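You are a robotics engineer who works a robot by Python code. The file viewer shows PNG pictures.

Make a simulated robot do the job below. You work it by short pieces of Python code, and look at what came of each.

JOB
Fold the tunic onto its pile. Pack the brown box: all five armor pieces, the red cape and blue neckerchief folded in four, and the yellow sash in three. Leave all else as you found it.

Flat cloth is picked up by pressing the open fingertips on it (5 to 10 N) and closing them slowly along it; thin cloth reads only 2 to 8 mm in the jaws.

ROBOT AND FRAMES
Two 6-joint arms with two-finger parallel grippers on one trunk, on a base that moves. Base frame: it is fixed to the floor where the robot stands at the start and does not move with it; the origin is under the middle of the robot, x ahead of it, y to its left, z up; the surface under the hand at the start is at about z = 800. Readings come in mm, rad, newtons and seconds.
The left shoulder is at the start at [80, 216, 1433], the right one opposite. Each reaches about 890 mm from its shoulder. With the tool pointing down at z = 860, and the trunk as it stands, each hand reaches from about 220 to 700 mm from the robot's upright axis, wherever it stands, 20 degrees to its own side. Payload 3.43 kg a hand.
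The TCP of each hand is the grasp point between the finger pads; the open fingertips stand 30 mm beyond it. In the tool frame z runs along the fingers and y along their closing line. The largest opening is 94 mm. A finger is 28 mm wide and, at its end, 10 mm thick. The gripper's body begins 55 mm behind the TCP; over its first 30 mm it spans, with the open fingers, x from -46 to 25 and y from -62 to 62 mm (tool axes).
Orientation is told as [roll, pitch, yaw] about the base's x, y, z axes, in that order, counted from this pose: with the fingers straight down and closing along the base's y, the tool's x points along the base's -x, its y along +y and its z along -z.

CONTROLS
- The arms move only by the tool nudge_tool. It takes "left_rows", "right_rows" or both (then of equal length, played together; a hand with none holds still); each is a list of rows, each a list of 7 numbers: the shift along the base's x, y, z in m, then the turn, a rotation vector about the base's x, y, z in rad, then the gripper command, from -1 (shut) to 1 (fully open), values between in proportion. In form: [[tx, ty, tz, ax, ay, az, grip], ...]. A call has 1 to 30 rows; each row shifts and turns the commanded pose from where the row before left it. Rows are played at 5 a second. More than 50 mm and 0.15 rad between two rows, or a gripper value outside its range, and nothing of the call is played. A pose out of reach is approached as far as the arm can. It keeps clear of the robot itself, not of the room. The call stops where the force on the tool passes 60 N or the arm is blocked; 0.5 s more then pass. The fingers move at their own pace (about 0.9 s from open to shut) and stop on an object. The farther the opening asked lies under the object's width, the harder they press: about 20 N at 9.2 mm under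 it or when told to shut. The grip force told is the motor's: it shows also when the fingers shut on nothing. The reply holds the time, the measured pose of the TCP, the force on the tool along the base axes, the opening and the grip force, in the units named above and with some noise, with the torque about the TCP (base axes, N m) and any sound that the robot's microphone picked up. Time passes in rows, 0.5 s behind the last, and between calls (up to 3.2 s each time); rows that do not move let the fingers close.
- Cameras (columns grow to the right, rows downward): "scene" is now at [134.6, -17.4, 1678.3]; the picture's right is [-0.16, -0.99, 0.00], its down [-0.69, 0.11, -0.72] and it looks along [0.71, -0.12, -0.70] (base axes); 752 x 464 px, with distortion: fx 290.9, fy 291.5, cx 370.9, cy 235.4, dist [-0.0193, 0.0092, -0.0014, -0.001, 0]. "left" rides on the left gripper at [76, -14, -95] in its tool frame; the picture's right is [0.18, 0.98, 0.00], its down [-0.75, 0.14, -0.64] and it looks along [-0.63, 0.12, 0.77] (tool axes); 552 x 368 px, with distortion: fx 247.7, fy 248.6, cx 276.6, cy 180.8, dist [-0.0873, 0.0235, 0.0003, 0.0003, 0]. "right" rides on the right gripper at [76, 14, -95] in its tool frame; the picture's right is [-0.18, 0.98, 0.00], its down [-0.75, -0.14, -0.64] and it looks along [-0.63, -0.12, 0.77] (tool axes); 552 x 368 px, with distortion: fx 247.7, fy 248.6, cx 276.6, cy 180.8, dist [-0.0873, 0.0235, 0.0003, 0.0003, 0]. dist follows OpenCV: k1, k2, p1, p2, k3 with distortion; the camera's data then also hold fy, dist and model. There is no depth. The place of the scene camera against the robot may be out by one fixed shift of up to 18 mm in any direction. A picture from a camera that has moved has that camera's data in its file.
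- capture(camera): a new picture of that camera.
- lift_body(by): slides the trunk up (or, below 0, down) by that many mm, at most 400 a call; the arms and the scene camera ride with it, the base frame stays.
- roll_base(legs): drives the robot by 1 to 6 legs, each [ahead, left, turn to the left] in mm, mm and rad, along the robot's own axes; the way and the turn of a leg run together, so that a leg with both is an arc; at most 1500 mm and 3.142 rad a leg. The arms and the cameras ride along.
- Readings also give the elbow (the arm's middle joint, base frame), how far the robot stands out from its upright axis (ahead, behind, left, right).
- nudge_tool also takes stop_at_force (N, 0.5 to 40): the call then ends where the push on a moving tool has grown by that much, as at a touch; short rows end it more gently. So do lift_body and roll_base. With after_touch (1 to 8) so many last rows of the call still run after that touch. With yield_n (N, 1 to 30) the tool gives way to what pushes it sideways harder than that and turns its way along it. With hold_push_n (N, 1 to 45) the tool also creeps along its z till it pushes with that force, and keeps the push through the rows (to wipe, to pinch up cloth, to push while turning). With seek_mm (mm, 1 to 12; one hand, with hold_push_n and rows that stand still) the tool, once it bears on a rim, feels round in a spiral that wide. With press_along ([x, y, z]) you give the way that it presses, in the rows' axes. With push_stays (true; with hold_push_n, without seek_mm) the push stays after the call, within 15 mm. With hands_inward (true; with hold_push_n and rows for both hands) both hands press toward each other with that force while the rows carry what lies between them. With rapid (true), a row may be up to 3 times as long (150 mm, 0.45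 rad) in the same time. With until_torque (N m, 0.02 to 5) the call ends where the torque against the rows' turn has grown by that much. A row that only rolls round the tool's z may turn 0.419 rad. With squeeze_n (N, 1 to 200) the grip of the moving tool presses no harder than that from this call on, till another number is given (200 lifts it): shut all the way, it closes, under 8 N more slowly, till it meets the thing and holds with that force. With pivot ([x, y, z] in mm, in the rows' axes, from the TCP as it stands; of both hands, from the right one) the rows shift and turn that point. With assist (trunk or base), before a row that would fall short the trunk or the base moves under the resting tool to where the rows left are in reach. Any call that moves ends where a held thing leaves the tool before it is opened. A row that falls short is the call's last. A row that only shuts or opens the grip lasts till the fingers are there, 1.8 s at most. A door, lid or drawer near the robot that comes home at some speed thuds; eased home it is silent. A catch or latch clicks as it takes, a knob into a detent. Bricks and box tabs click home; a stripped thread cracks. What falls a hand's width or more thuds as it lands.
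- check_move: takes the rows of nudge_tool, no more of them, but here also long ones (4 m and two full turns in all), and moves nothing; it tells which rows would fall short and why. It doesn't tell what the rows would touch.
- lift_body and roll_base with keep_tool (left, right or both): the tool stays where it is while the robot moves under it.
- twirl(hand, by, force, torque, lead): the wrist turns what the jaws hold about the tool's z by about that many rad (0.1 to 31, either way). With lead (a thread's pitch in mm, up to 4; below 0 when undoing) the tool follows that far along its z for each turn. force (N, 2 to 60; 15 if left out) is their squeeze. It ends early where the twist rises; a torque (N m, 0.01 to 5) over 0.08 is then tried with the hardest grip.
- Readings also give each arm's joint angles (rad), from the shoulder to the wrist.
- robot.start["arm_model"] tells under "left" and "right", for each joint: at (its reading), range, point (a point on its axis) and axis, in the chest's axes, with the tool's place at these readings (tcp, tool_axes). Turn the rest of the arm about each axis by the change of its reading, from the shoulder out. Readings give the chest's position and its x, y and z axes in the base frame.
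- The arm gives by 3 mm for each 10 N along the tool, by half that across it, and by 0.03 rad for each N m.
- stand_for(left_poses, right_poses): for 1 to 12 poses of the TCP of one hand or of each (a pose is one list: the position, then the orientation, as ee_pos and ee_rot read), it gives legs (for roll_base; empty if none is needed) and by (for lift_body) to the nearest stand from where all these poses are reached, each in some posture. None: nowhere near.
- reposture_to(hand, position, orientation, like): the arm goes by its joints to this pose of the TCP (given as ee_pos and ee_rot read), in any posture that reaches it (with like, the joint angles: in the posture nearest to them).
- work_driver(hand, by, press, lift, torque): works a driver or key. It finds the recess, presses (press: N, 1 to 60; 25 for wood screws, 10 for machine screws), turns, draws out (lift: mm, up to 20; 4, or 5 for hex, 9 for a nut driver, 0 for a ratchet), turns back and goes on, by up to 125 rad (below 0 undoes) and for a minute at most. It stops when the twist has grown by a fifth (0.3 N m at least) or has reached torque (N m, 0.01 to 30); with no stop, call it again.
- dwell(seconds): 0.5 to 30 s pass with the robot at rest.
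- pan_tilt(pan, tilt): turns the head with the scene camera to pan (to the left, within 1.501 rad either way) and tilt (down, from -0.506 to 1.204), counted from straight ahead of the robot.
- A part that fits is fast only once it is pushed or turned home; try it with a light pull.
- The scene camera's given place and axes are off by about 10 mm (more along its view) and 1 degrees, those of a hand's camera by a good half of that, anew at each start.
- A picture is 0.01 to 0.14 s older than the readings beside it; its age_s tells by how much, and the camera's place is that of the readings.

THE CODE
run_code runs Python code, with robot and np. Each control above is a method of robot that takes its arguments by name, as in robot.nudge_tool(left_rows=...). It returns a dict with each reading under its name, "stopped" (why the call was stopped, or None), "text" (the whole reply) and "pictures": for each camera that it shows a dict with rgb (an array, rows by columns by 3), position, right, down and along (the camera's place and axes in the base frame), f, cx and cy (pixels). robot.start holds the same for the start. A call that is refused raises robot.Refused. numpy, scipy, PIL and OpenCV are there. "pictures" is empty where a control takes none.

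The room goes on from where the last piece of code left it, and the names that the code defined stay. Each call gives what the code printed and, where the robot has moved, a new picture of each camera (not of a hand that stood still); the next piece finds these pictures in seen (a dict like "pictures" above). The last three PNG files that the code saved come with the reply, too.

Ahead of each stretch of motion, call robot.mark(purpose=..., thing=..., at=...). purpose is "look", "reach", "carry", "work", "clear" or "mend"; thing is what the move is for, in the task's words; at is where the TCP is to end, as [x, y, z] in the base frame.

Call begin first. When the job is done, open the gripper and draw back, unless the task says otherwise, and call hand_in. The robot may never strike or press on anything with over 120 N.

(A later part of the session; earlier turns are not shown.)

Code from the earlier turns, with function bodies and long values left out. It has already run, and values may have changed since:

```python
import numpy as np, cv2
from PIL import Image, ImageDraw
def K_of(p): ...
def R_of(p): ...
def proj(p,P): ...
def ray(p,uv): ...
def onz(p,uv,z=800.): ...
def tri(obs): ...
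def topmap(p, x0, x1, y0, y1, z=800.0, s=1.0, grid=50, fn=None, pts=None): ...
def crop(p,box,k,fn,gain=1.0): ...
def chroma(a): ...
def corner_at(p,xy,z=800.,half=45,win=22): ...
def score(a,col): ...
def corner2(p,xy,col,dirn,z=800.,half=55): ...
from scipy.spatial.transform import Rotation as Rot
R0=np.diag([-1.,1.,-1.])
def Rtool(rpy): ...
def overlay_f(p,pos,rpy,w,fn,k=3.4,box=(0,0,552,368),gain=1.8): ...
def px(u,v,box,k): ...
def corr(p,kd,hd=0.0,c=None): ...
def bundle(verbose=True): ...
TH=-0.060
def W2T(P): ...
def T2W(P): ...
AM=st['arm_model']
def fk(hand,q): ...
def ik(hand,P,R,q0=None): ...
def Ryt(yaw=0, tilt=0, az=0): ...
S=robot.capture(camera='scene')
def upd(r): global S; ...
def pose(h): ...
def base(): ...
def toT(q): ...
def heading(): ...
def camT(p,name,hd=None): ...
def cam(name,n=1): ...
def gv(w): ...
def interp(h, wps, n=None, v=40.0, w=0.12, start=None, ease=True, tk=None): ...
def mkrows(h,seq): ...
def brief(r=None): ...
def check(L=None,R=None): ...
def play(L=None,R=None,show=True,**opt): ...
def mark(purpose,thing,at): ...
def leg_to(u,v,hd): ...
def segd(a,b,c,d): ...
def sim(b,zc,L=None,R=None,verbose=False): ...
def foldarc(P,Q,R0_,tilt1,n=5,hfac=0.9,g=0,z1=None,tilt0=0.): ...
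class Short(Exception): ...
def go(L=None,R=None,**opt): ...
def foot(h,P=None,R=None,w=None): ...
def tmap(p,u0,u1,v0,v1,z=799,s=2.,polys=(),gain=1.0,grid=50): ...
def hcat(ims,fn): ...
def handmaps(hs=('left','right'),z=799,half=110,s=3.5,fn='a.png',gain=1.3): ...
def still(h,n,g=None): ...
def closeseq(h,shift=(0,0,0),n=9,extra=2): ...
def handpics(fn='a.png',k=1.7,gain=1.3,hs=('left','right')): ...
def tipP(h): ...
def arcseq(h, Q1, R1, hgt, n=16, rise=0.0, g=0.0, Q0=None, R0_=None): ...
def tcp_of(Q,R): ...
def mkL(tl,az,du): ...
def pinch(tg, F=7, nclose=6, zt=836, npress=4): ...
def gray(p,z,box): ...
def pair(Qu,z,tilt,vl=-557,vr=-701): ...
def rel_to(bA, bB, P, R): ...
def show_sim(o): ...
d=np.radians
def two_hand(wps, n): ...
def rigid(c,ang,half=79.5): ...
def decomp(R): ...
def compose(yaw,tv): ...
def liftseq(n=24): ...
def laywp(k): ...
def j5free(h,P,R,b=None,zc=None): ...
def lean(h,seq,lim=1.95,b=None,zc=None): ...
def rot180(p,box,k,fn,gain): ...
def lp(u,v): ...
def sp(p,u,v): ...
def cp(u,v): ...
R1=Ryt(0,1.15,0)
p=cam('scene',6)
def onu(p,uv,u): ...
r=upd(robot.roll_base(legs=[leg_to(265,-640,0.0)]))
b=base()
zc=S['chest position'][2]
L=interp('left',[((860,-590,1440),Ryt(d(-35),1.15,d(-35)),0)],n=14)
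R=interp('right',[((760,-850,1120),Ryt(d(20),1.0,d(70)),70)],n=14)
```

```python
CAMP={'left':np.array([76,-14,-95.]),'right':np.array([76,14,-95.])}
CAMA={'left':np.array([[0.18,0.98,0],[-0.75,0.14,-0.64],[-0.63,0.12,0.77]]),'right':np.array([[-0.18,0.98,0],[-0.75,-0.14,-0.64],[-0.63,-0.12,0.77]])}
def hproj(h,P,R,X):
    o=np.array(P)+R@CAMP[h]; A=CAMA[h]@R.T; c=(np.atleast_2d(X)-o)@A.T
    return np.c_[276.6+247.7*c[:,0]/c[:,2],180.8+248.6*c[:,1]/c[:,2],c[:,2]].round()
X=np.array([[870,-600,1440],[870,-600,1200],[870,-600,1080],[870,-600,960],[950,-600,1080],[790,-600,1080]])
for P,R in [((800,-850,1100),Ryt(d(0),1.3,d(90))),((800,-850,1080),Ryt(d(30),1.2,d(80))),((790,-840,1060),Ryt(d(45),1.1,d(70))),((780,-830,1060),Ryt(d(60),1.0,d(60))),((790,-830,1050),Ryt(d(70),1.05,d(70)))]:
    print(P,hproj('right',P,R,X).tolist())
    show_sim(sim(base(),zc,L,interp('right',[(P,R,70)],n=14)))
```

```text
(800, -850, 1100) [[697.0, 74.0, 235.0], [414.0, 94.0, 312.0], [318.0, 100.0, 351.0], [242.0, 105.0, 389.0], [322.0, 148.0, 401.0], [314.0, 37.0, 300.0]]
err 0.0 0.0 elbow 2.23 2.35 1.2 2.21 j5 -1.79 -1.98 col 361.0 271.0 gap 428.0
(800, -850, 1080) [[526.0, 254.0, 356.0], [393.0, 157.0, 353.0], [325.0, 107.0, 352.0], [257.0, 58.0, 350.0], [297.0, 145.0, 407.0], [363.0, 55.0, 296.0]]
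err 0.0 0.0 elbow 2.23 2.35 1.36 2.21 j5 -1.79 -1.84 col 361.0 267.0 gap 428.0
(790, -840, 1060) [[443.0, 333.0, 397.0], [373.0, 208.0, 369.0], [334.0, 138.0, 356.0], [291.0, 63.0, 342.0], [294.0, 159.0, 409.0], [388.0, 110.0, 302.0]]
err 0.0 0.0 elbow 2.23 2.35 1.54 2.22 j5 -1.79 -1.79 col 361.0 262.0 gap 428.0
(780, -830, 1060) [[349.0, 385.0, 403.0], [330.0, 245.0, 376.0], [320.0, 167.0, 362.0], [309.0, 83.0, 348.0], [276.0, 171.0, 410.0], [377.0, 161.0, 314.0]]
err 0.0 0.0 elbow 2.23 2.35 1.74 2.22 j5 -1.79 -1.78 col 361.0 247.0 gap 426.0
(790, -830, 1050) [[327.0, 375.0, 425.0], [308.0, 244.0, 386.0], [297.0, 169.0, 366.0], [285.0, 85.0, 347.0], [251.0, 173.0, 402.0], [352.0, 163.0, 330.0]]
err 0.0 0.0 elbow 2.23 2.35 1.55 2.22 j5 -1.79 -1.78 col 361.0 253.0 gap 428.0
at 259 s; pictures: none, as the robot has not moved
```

```python
L=interp('left',[((860,-590,1440),Ryt(d(-35),1.15,d(-35)),0)],n=14)
R=interp('right',[((790,-850,1070),Ryt(d(45),1.15,d(70)),70)],n=14)
mark('reach','red cape',R[-1][0])
r=go(L,R,squeeze_n=200)
pS=cam('scene',5); pR=cam('right',4)
crop(pS,(290,70,450,270),5,'b.png',1.9)
crop(pR,(0,0,552,368),2.5,'a.png',1.6)
```

```text
t=262.3 stopped=None base=[268.882, -627.005, 0.006] chest z=1502.6
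 left: P=[861.1, -585.7, 1439.5] z=[0.75, -0.52, -0.41] y=[0.57, 0.82, -0.01] F=[2.7, 4.0, -1.4] w=6.5 gf=19.6 q=[-0.183, 0.621, 0.0, 2.234, 0.4, -1.731, -0.115]
 right: P=[790.9, -846.5, 1071.6] z=[0.31, 0.86, -0.41] y=[-0.79, 0.47, 0.39] F=[1.1, -0.1, -1.5] w=69.7 gf=0.0 q=[0.445, 0.168, 0.0, 1.532, 1.162, -1.703, -1.052]
 left joints allow a turn about the tool's z of: [2.793, -2.967] | right joints allow a turn about the tool's z of: [4.014, -1.92]
at 263 s; pictures: scene, right, left, b.png, a.png
```

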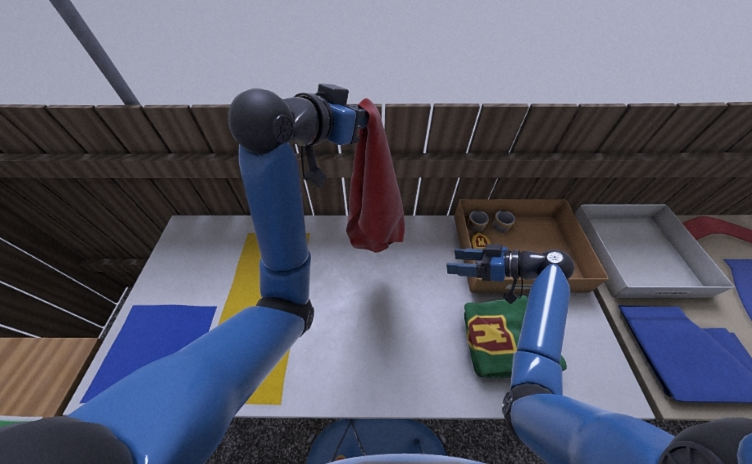

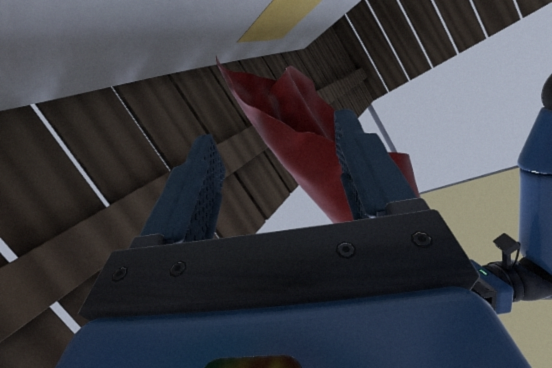

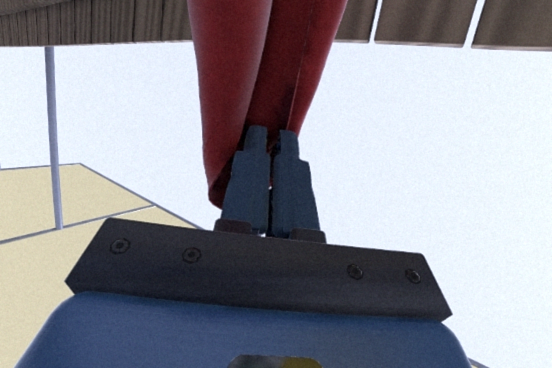

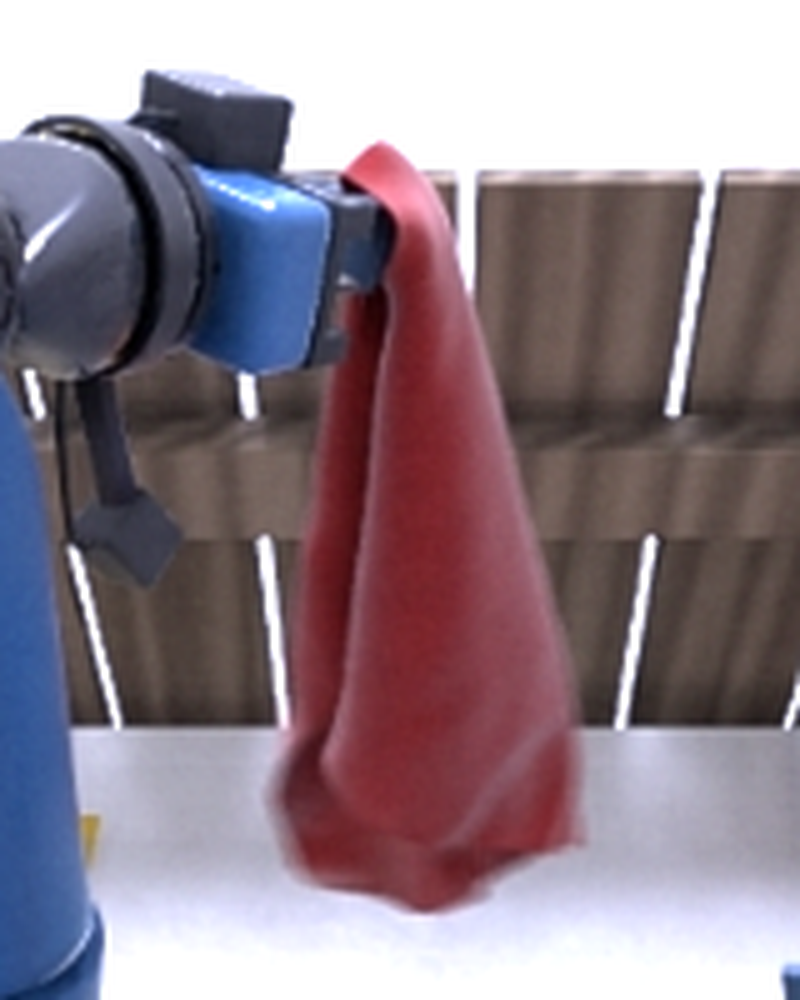

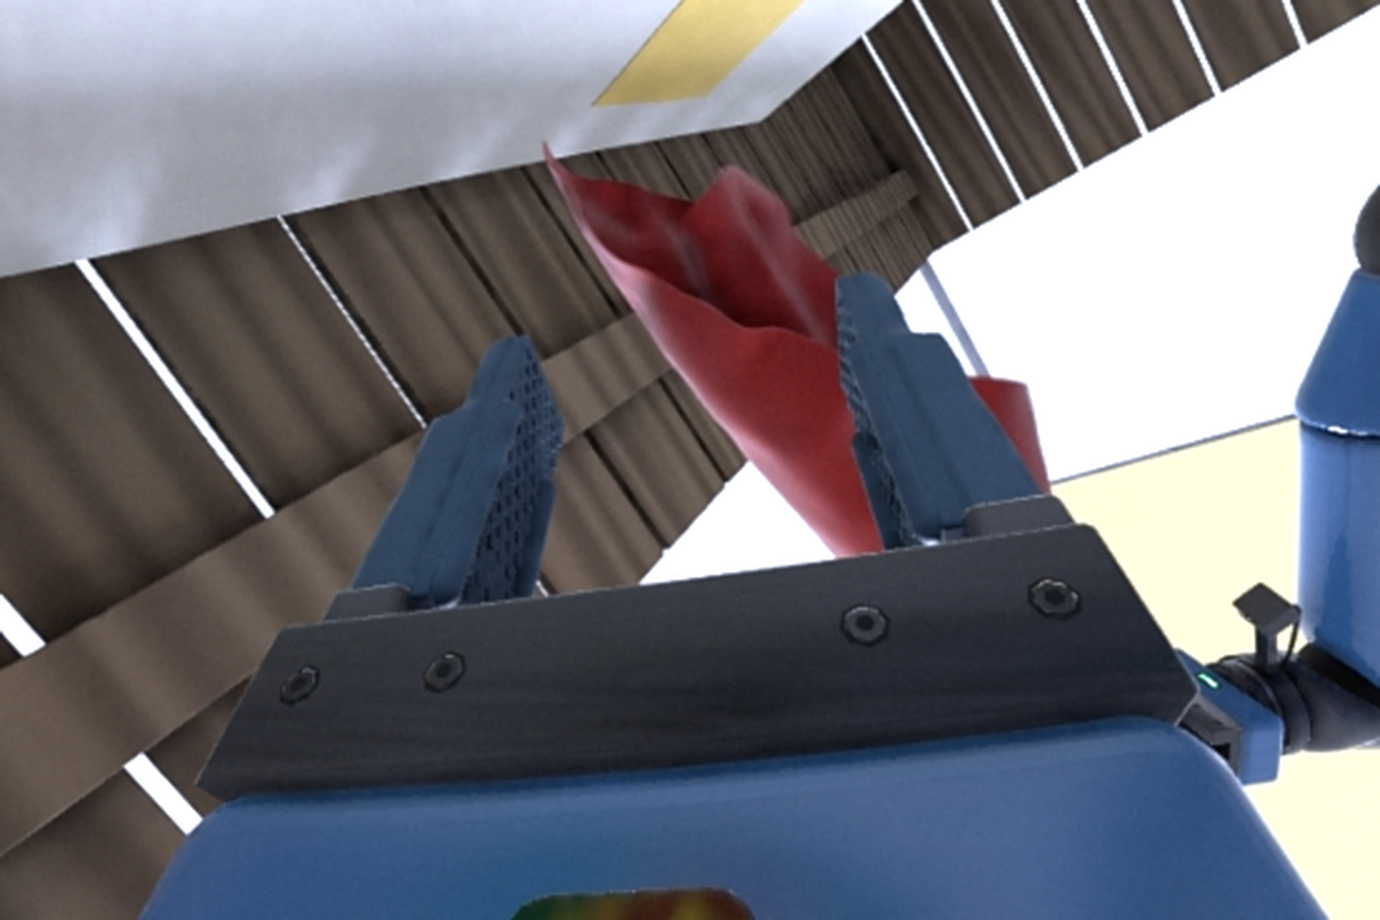

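```python
upd(robot.dwell(seconds=2))
pS=cam('scene',3); pR=cam('right',3)
crop(pS,(330,150,420,265),9,'b.png',1.9)
a=np.clip(pR['rgb'].astype(float)*2.0,0,255).astype(np.uint8)
Image.fromarray(a).crop((190,30,440,240)).resize((1250,1050),Image.LANCZOS).save('a.png')
print(pS['position'],pR['position'])
```

```text
[ 389.21032549 -614.05208495 1718.77095286] [ 709.23218648 -936.38164118 1053.53531408]
at 268 s; pictures: scene, b.png, a.png
```

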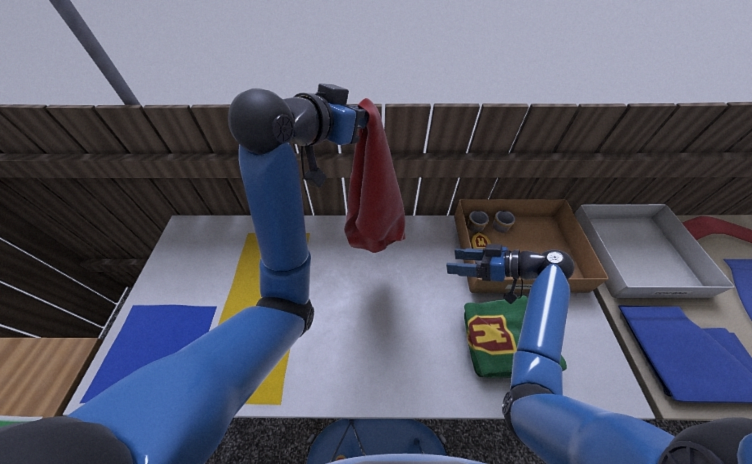

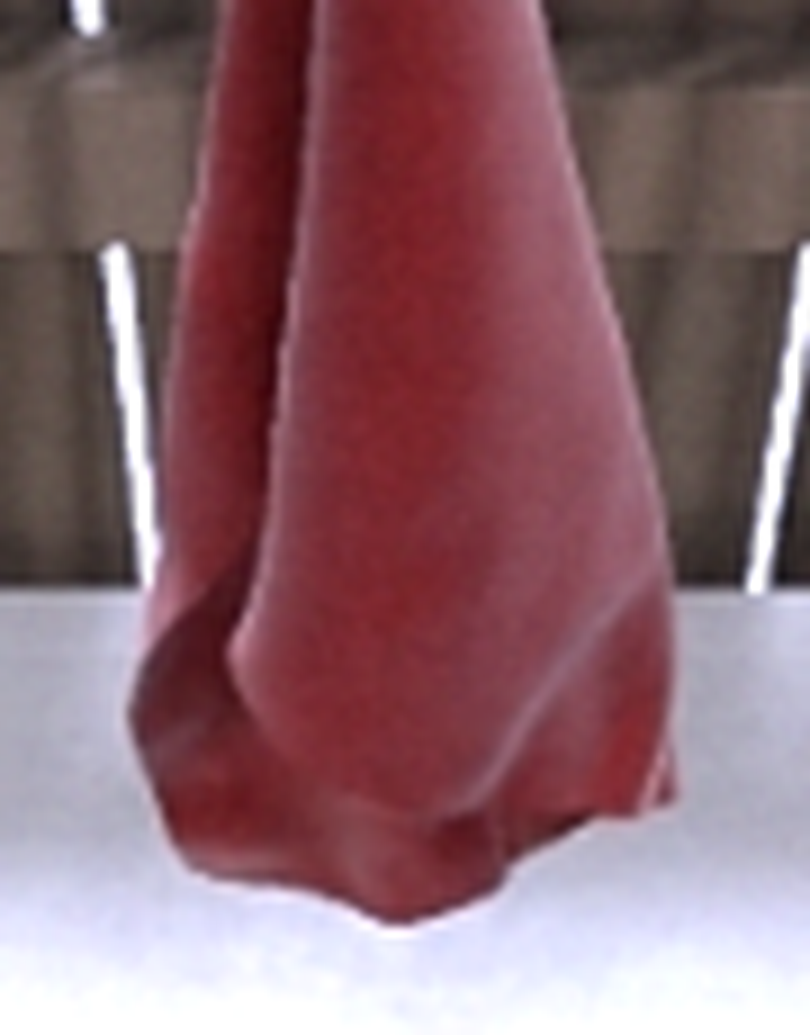

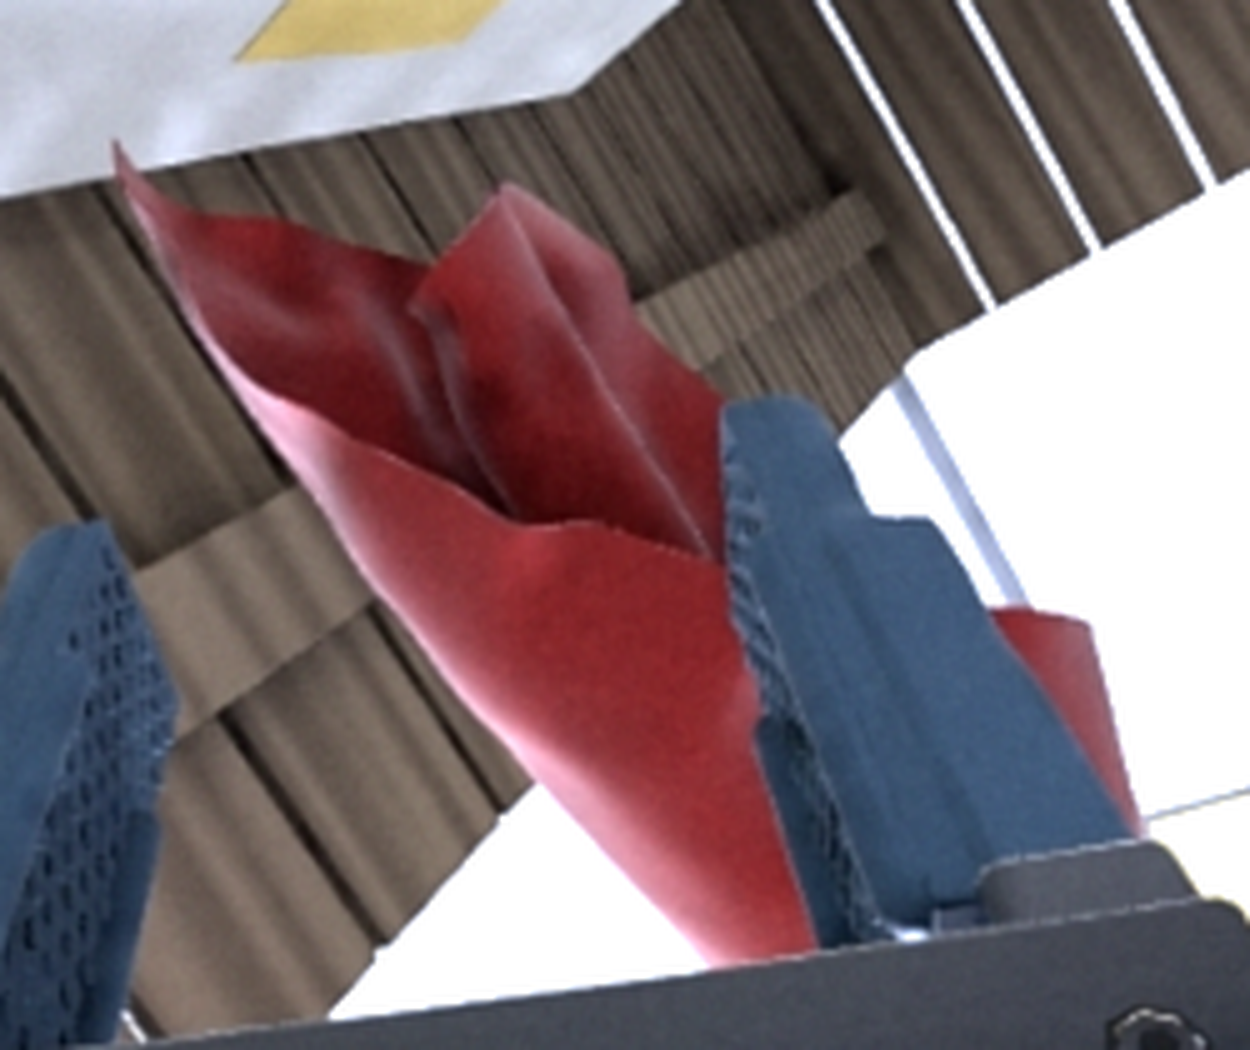

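```python
def Rp(x,y): return (190+x/5,30+y/5)
def Sp(x,y): return (330+x/9,150+y/9)
Q=tipP('left'); print(Q)
for nm,a,b_ in [('A',Rp(115,140),Sp(677,800)),('B',Rp(507,183),Sp(400,925)),('C',Rp(1090,625),Sp(228,655)),('kink',Rp(525,527),Sp(470,810)),('B2',Rp(620,265),Sp(190,870)),('B3',Rp(412,305),Sp(500,880)),('r',Rp(250,385),Sp(640,820))]:
    X,e=tri([(pR,a),(pS,b_)]); print(nm,X.round(),e,round(np.linalg.norm(X-Q)))
# upright view from the right camera
def upright(p,look,f=600,W=900,H=1100,gain=1.8):
    o=np.array(p['position'],float); a=np.array(look,float)-o; a/=np.linalg.norm(a); r=np.cross(a,[0,0,1.]); r/=np.linalg.norm(r); dn=np.cross(a,r)
    xs,ys=np.meshgrid(np.arange(W)-W/2,np.arange(H)-H/2); D=a+xs[...,None]/f*r+ys[...,None]/f*dn
    uv=proj(p,(o+300*D).reshape(-1,3)).reshape(H,W,2).astype(np.float32)
    import cv2
    return Image.fromarray(cv2.remap(np.clip(p['rgb']*gain,0,255).astype(np.uint8),uv[...,0],uv[...,1],cv2.INTER_CUBIC))
upright(pR,(870,-600,1130),f=900).save('a.png')
```

```text
[ 877.37316174 -596.74010597 1430.47378261]
A [ 921. -707.  954.] [array([-5.1, 18.6]), array([-2.3,  6.5])] 491
B [ 868. -616.  992.] [array([-0.1,  0.2]), array([-0. ,  0.1])] 439
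C [ 810. -568. 1190.] [array([-3.1,  5.5]), array([-1.5,  3.6])] 251
kink [ 883. -646. 1062.] [array([  5.9, -11.9]), array([ 3.1, -5.4])] 371
B2 [ 877. -549. 1019.] [array([ 1.4, -2.9]), array([ 0.5, -1.6])] 414
B3 [ 885. -651. 1004.] [array([ 1.9, -4.5]), array([ 0.8, -1.9])] 430
r [ 907. -699. 1003.] [array([ 1.3, -3.2]), array([ 0.6, -1.2])] 440
at 268 s; pictures: a.png
```

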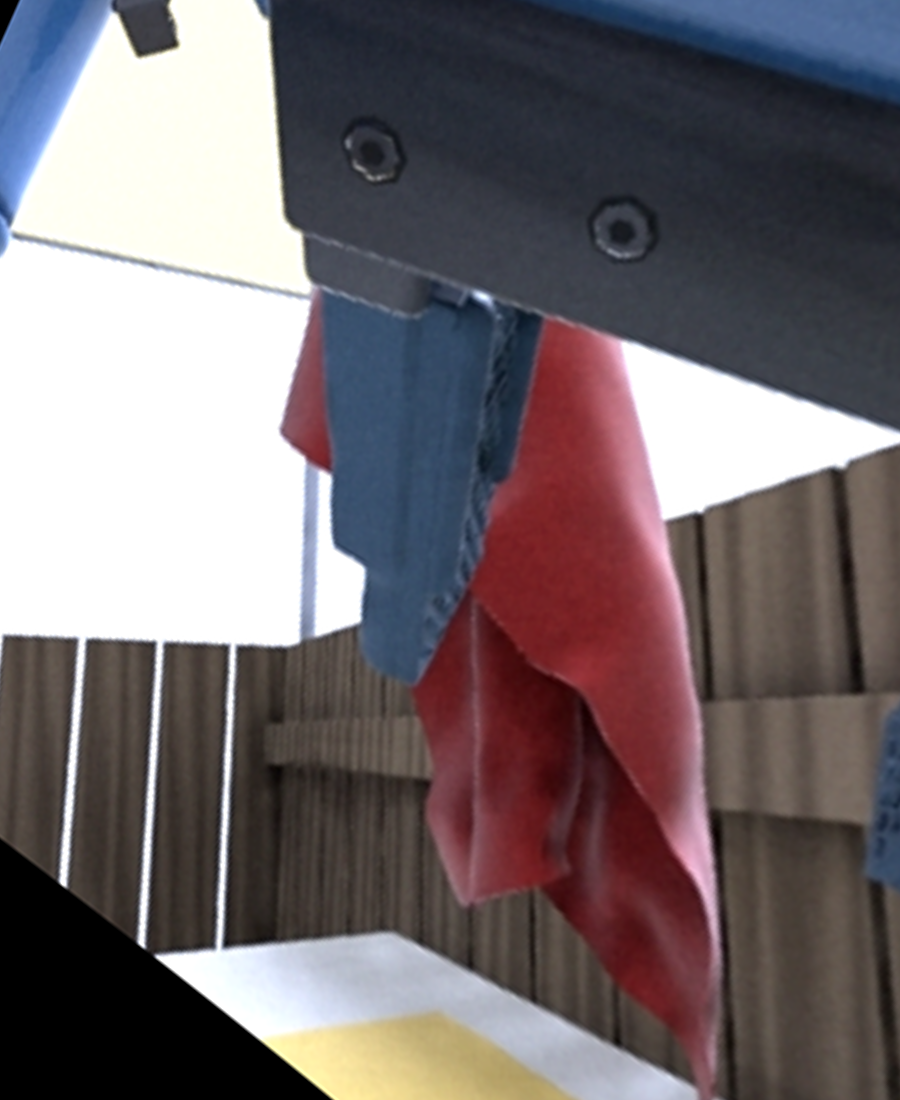

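```python
b=base(); zc=S['chest position'][2]
RL=Ryt(d(20),1.1,d(20)); PL=np.array([880,-500,1440.])
RR=Ryt(d(28),1.3,d(28)); PR=np.array([690,-640,1180.])
L=interp('left',[(PL,RL,0)],n=18)
R=interp('right',[((720,-750,1130),Ryt(d(38),1.22,d(50)),60),(PR,RR,50)],n=18)
o=sim(b,zc,L,R); show_sim(o); print(o[-1]); print(check(L,R))
Qn=PL+22*RL[:,2]
c=Rot.from_euler('z',d(55)).as_matrix()
X=np.array([Qn+c@(np.array(x)-Q) for x in [(810,-568,1190),(868,-616,992),(877,-597,1330),(877,-597,1190)]])
print(X.round()); print(hproj('right',PR,RR,X)); print(proj(pS,X).round())
# where the left arm shows in the scene picture
Rb=Rot.from_euler('z',b[2]).as_matrix(); o_=np.array([b[0],b[1],zc])
for h,P,R_ in (('left',PL,RL),('right',PR,RR)):
    q,e=ik(h,(P-o_)@Rb,Rb.T@R_); t,_,pts=fk(h,q); W=np.array([pts[3],pts[5],t])@Rb.T+o_; print(h,W.round(),proj(pS,W).round())
```

```text
err 0.0 0.0 elbow 2.14 2.27 1.59 2.36 j5 -1.8 -1.69 col 336.0 203.0 gap 172.0
[np.float64(0.0), np.float64(2.14), np.float64(-1.8), 336, np.float64(0.0), np.float64(2.35), np.float64(-0.65), 224, 172]
every row is in reach
[[ 836. -532. 1190.]
 [ 909. -512.  992.]
 [ 898. -494. 1330.]
 [ 898. -494. 1190.]]
[[308. 119. 287.]
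 [267. -68. 277.]
 [318. 194. 409.]
 [308. 108. 353.]]
[[339. 218.]
 [341. 242.]
 [317. 153.]
 [326. 199.]]
left [[ 584. -511. 1243.]
 [ 708. -562. 1533.]
 [ 880. -500. 1440.]] [[313. 310.]
 [330. 112.]
 [310. 108.]]
right [[ 257. -903. 1154.]
 [ 516. -733. 1235.]
 [ 690. -640. 1180.]] [[598. 582.]
 [448. 354.]
 [386. 274.]]
at 268 s; pictures: scene
```

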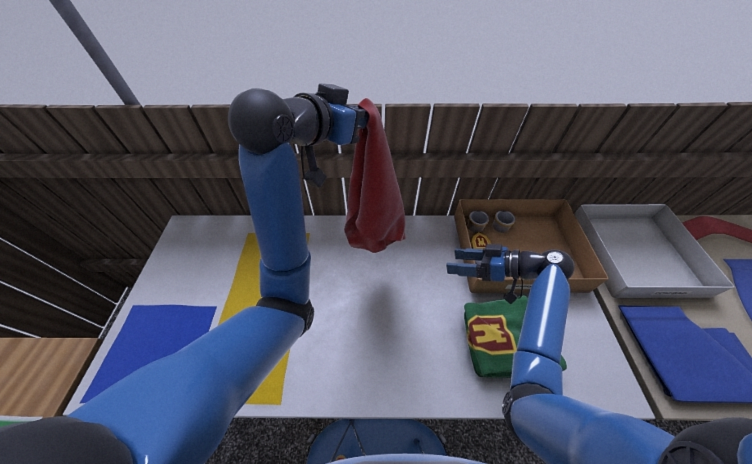

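```python
RL=Ryt(d(20),1.1,d(20)); PL=np.array([950,-490,1440.])
RR=Ryt(d(32),1.25,d(32)); PR=np.array([775,-635,1185.])
L=interp('left',[(PL,RL,0)],n=18)
R=interp('right',[((760,-750,1130),Ryt(d(38),1.2,d(50)),60),(PR,RR,56)],n=18)
o=sim(b,zc,L,R); show_sim(o); print(o[-1])
mark('reach','red cape',PR)
r=go(L,R)
upd(robot.dwell(seconds=1.5))
pS=cam('scene',3); pR=cam('right',3)
crop(pS,(270,70,430,290),4.5,'b.png',1.9)
upright(pR,(930,-500,1230),f=800,W=1100).save('a.png')
```

```text
err 0.0 0.0 elbow 1.91 2.23 1.58 2.21 j5 -1.73 -1.69 col 356.0 218.0 gap 208.0
[np.float64(0.0), np.float64(1.91), np.float64(-1.66), 366, np.float64(0.0), np.float64(2.2), np.float64(-0.82), 230, 208]
t=273.1 stopped=None base=[268.882, -627.005, 0.006] chest z=1502.6
 left: P=[948.8, -491.6, 1439.9] z=[0.84, 0.31, -0.45] y=[-0.34, 0.94, 0.0] F=[2.1, 0.1, -0.8] w=6.5 gf=20.1 q=[-0.325, 0.759, 0.0, 1.916, -0.593, -1.658, 0.281]
 right: P=[775.1, -636.2, 1185.0] z=[0.8, 0.5, -0.32] y=[-0.53, 0.85, 0.0] F=[0.1, -0.3, 0.2] w=55.8 gf=0.0 q=[-0.379, -0.154, 0.0, 2.196, 0.229, -0.81, -0.215]
 left joints allow a turn about the tool's z of: [3.142, -2.618] | right joints allow a turn about the tool's z of: [3.142, -2.793]
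at 275 s; pictures: scene, right, left, b.png, a.png
```

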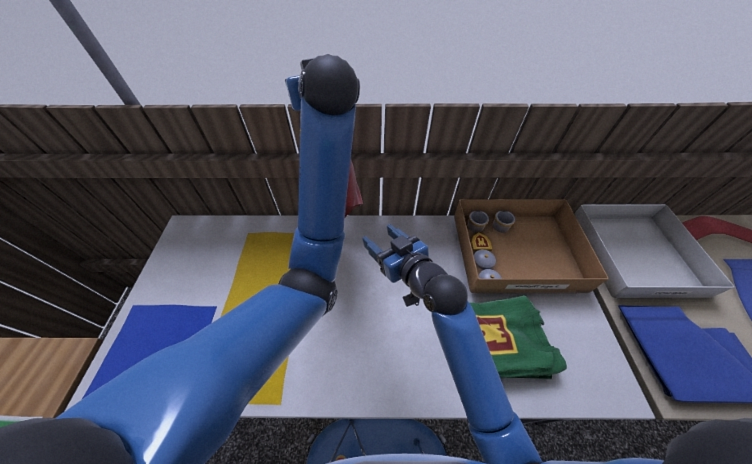

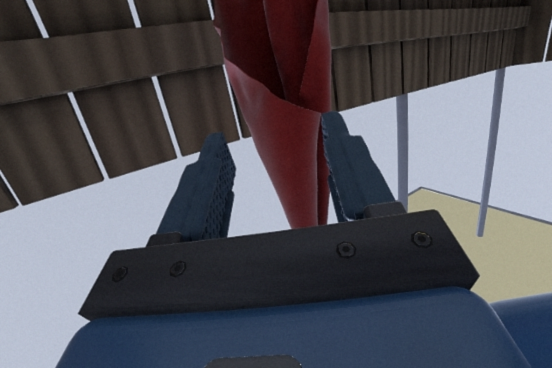

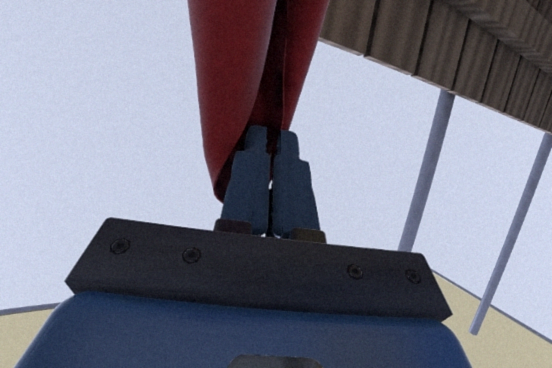

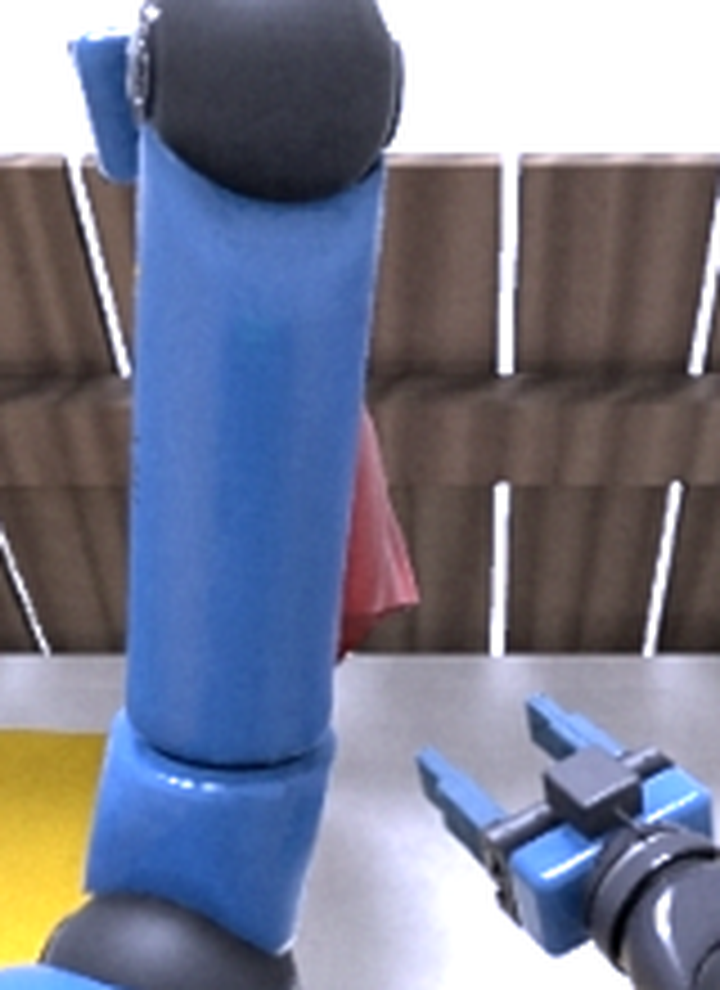

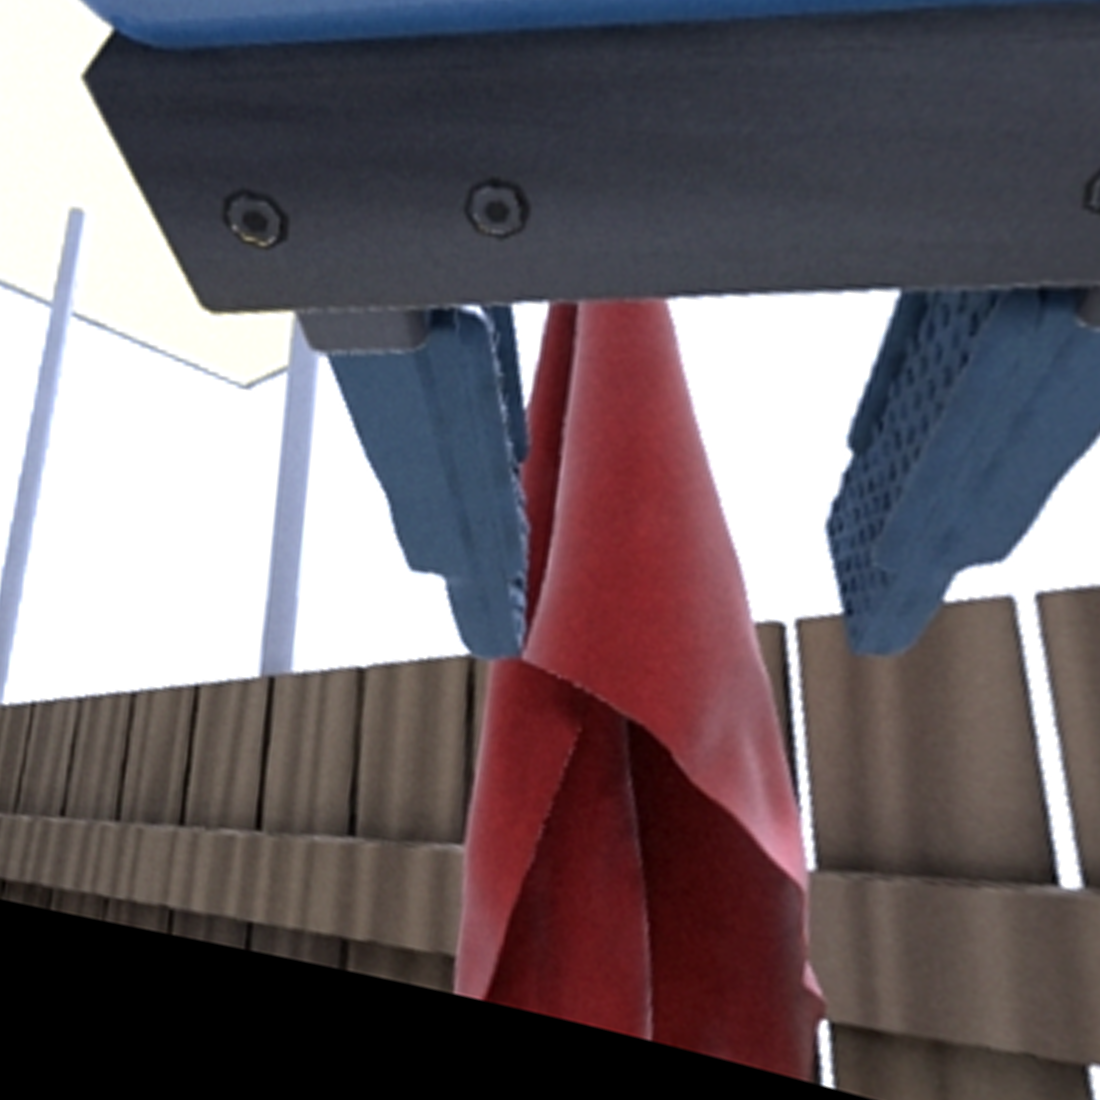

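```python
pR1=pR; Q1_=tipP('left')
RL=Ryt(d(70),1.1,d(70)); PL=np.array([935,-515,1430.])-22*RL[:,2]
RR=Ryt(d(20),1.25,d(20)); PR=np.array([765,-650,1185.])
L=interp('left',[(PL,RL,0)],n=14)
R=interp('right',[(PR,RR,56)],n=14)
o=sim(b,zc,L,R); show_sim(o); print(o[-1])
mark('reach','red cape',PR)
r=go(L,R)
upd(robot.dwell(seconds=2))
pS=cam('scene',3); pR=cam('right',3)
crop(pS,(290,70,450,290),4.5,'b.png',1.9)
upright(pR,(920,-570,1200),f=900,W=1100).save('a.png')
```

```text
err 0.0 0.0 elbow 1.24 1.9 2.2 2.24 j5 -1.99 -0.81 col 357.0 228.0 gap 165.0
[np.float64(0.0), np.float64(1.24), np.float64(-1.99), 371, np.float64(0.0), np.float64(2.24), np.float64(-0.81), 228, 172]
t=278.0 stopped=None base=[268.882, -627.005, 0.006] chest z=1502.6
 left: P=[929.0, -533.4, 1440.0] z=[0.31, 0.83, -0.46] y=[-0.94, 0.35, 0.0] F=[1.8, 0.3, -0.6] w=6.5 gf=20.1 q=[-0.517, 1.044, 0.0, 1.25, -1.293, -1.993, 0.946]
 right: P=[764.3, -650.7, 1185.0] z=[0.89, 0.33, -0.32] y=[-0.35, 0.94, 0.0] F=[-1.6, 0.9, 0.2] w=55.8 gf=0.2 q=[-0.494, -0.199, 0.0, 2.239, -0.19, -0.805, 0.18]
 left joints allow a turn about the tool's z of: [3.84, -1.92] | right joints allow a turn about the tool's z of: [2.793, -3.142]
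at 281 s; pictures: scene, right, left, b.png, a.png
```

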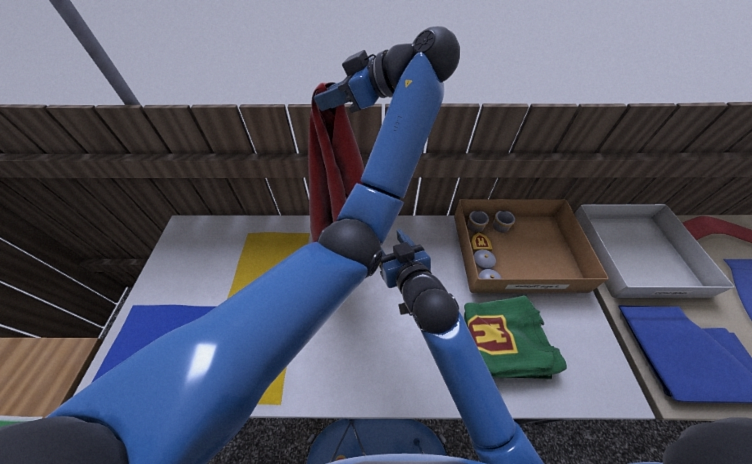

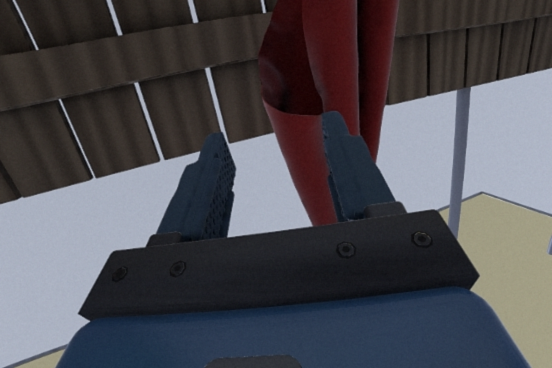

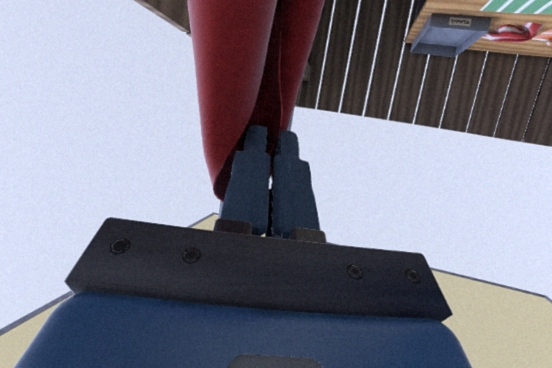

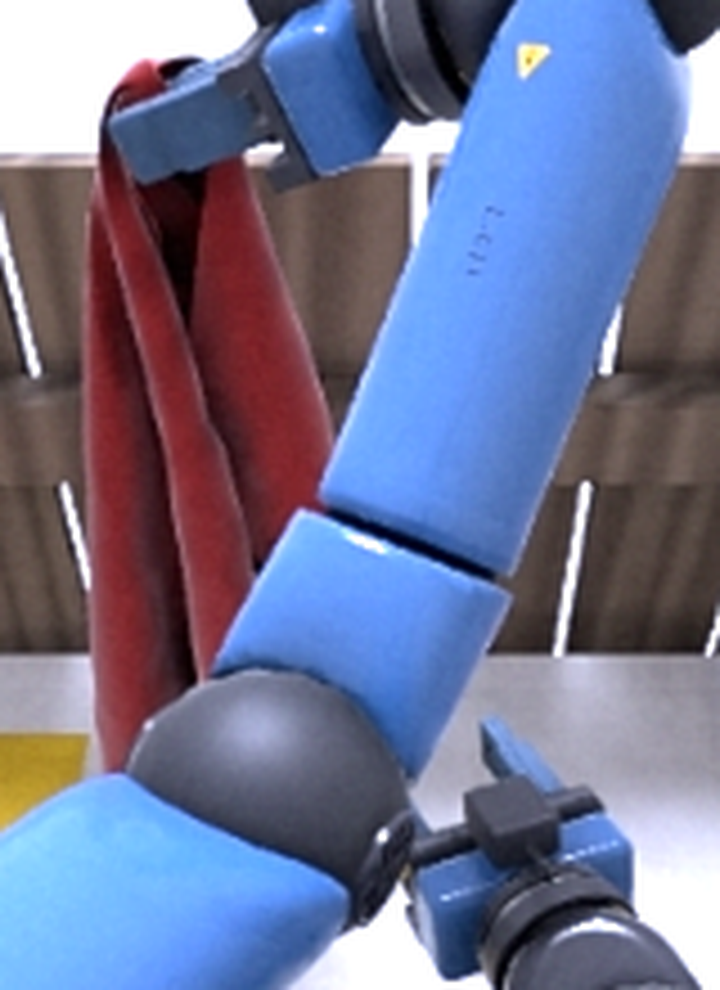

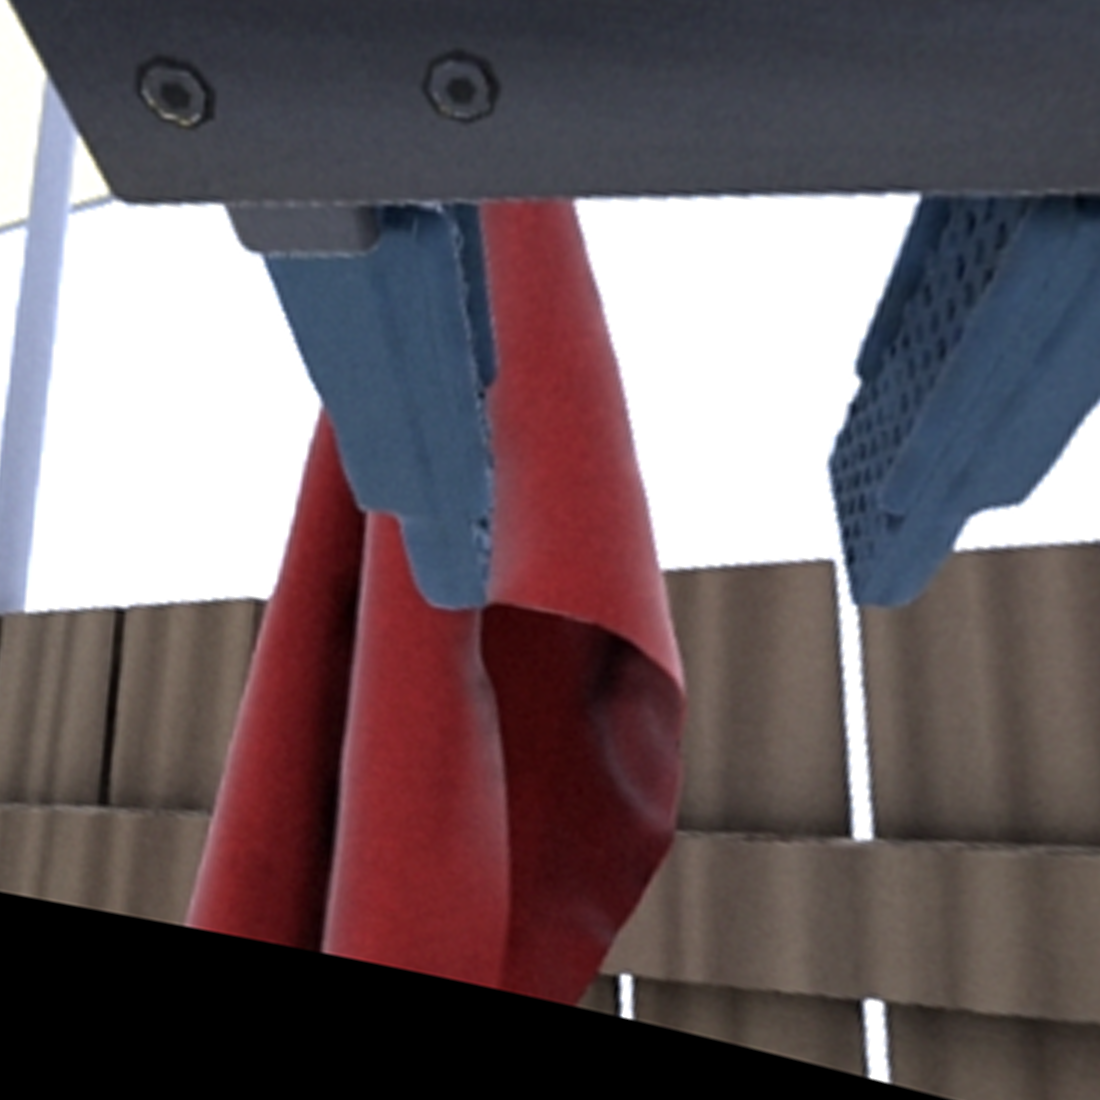

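```python
pR2=pR; pS2=pS
crop(pR,(240,50,380,170),8,'a.png',2.4)
Qp=tipP('left'); print(Qp,pR['position'])
for uv in [(318,114),(300,115),(285,113),(266,101)]:
    dd=ray(pR,[uv])[0]; o=np.array(pR['position'])
    print(uv,[(np.round(o+dd*t).tolist(),int(np.linalg.norm((o+dd*t-Qp)[:2]))) for t in (230,260,290,320)])
G=np.array([905,-585,1190.])
for tl in (2.2,2.35,2.5):
    RG=Ryt(d(20-90),tl,d(20))
    for back in (100,0,-10):
        P=G-back*RG[:,2]
        o=sim(b,zc,[(*pose('left'),0)],[(P,RG,30)]); print(tl,back,o)
```

```text
[ 935.56724473 -514.90688362 1429.80367365] [ 651.58977968 -676.44351593 1143.25468795]
(318, 114) [([858.0, -580.0, 1174.0], 101), ([885.0, -567.0, 1178.0], 72), ([912.0, -555.0, 1182.0], 46), ([939.0, -542.0, 1186.0], 27)]
(300, 115) [([865.0, -594.0, 1172.0], 106), ([892.0, -584.0, 1176.0], 81), ([920.0, -573.0, 1179.0], 60), ([948.0, -562.0, 1183.0], 49)]
(285, 113) [([869.0, -607.0, 1168.0], 113), ([898.0, -597.0, 1171.0], 90), ([926.0, -588.0, 1174.0], 74), ([955.0, -579.0, 1178.0], 67)]
(266, 101) [([874.0, -620.0, 1155.0], 122), ([903.0, -613.0, 1156.0], 103), ([933.0, -606.0, 1157.0], 91), ([962.0, -599.0, 1159.0], 87)]
2.2 100 [[np.float64(0.0), np.float64(1.24), np.float64(-1.99), 372, np.float64(0.0), np.float64(1.14), np.float64(0.96), 233, 299]]
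2.2 0 [[np.float64(0.0), np.float64(1.24), np.float64(-1.99), 372, np.float64(0.0), np.float64(1.08), np.float64(0.82), 257, 273]]
2.2 -10 [[np.float64(0.0), np.float64(1.24), np.float64(-1.99), 372, np.float64(0.0), np.float64(1.07), np.float64(0.82), 261, 267]]
2.35 100 [[np.float64(0.0), np.float64(1.24), np.float64(-1.99), 372, np.float64(50.5), np.float64(0.91), np.float64(-1.19), 262, 323]]
2.35 0 [[np.float64(0.0), np.float64(1.24), np.float64(-1.99), 372, np.float64(0.0), np.float64(0.84), np.float64(1.11), 276, 264]]
2.35 -10 [[np.float64(0.0), np.float64(1.24), np.float64(-1.99), 372, np.float64(0.0), np.float64(0.83), np.float64(1.1), 279, 258]]
2.5 100 [[np.float64(0.0), np.float64(1.24), np.float64(-1.99), 372, np.float64(53.9), np.float64(0.07), np.float64(-1.76), 341, 234]]
2.5 0 [[np.float64(0.0), np.float64(1.24), np.float64(-1.99), 372, np.float64(53.0), np.float64(0.66), np.float64(-1.32), 314, 263]]
2.5 -10 [[np.float64(0.0), np.float64(1.24), np.float64(-1.99), 372, np.float64(52.8), np.float64(0.68), np.float64(-1.29), 314, 261]]
at 281 s; pictures: a.png
```

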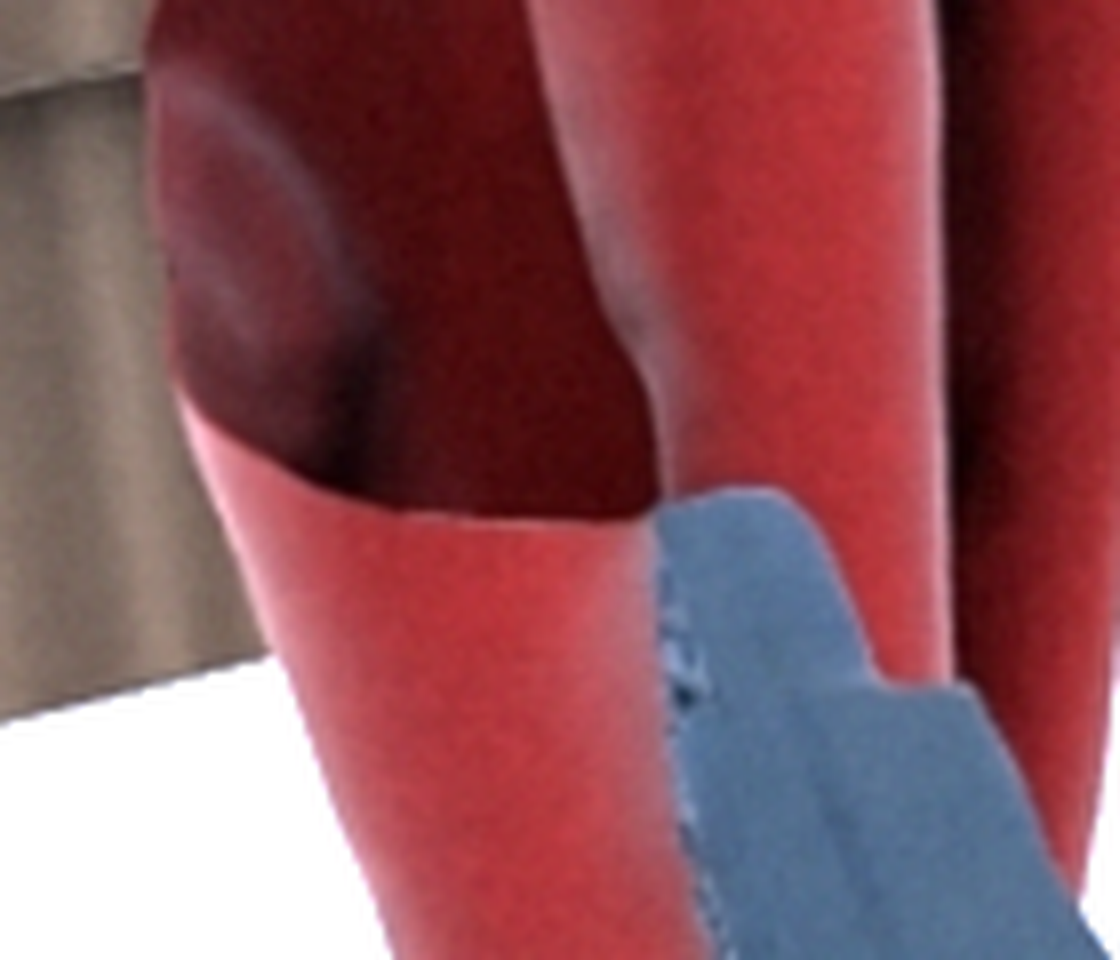

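```python
G=np.array([893,-574,1178.]); az=d(27.5); tl=2.25
RG=Ryt(az-d(90),tl,az); Pp=G-105*RG[:,2]
Rb=Rot.from_euler('z',b[2]).as_matrix(); o_=np.array([b[0],b[1],zc])
q0=np.array(S['right joint angles']) if 'right joint angles' in S else None
print([k for k in S.keys()])
q0,_=ik('right',(pose('right')[0]-o_)@Rb,Rb.T@pose('right')[1])
q1,e=ik('right',(Pp-o_)@Rb,Rb.T@RG,[-0.4,0,0,1.1,0,0.9,1.5]); q1b,eb=ik('right',(Pp-o_)@Rb,Rb.T@RG,[-0.4,0,0,1.1,0,0.9,-1.5])
print(q0.round(2),q1.round(2),e,q1b.round(2),eb); print(AM['right']['range'])
for s in np.linspace(0,1,7):
    t,Rt,pts=fk('right',q0+(q1-q0)*s); print((t@Rb.T+o_).round(),(Rb@Rt[:,2]).round(2))
print(hproj('right',Pp,RG,[G,G+[0,0,50],G+[30,0,0],G+[0,30,0]]))
```

```text
['stopped', 'text', 'time', 'left_ee_pos', 'left_ee_rot', 'left_contact_force', 'left_mean force', 'left_torque', 'left_width', 'left_gripper_force', 'left_joint angles', 'left_elbow', 'right_ee_pos', 'right_ee_rot', 'right_contact_force', 'right_mean force', 'right_torque', 'right_width', 'right_gripper_force', 'right_joint angles', 'right_elbow', 'trunk travel left (down, up)', 'robot x, y, heading', 'stands out', 'chest position', 'chest axes', 'head pan, tilt', 'pictures']
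[-0.48 -0.2   0.    2.25 -0.18 -0.81  0.17] [-0.44  0.15  0.    1.   -0.03  1.1   1.61] 4.005561244393668e-13 [-0.44  0.15  0.    1.   -0.03  1.1   1.61] 3.222480422958447e-13
[[-1.8675, 1.8675], [-1.15192, 2.16421], [0.0, 0.0], [0.03491, 2.56563], [-2.86234, 2.86234], [-2.00713, 2.00713], [-3.00197, 3.00197]]
[ 764. -651. 1185.] [ 0.89  0.33 -0.32]
[ 799. -623. 1170.] [ 0.91  0.39 -0.16]
[ 824. -604. 1156.] [0.9  0.44 0.  ]
[ 838. -592. 1143.] [0.87 0.46 0.17]
[ 842. -590. 1132.] [0.83 0.45 0.33]
[ 836. -597. 1121.] [0.77 0.42 0.49]
[ 821. -612. 1112.] [0.69 0.36 0.63]
[[277.  96. 204.]
 [319.  75. 223.]
 [262. 106. 230.]
 [260.  61. 196.]]
at 281 s; pictures: none, as the robot has not moved
```

```python
Pp=G-122*RG[:,2]
q1,e=ik('right',(Pp-o_)@Rb,Rb.T@RG,q1); print(q1.round(2),e)
def toW(P,R):
    Rz=Rot.from_euler('z',TH).as_matrix(); RW=Rz@R
    return [float(x) for x in T2W(P)],[float(x) for x in Rot.from_matrix(RW@R0.T).as_euler('xyz')]
print(toW(*pose('right')),S['right_ee_pos'],S['right_ee_rot'])
```

```text
[-0.44  0.13  0.    0.99 -0.03  1.14  1.61] 3.478724722091329e-13
([723.8, -695.3, 1185.0], [0.0030000000000000304, -1.246, 0.2919999999999999]) [723.8, -695.3, 1185.0] [0.003, -1.246, 0.292]
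at 281 s; pictures: none, as the robot has not moved
```

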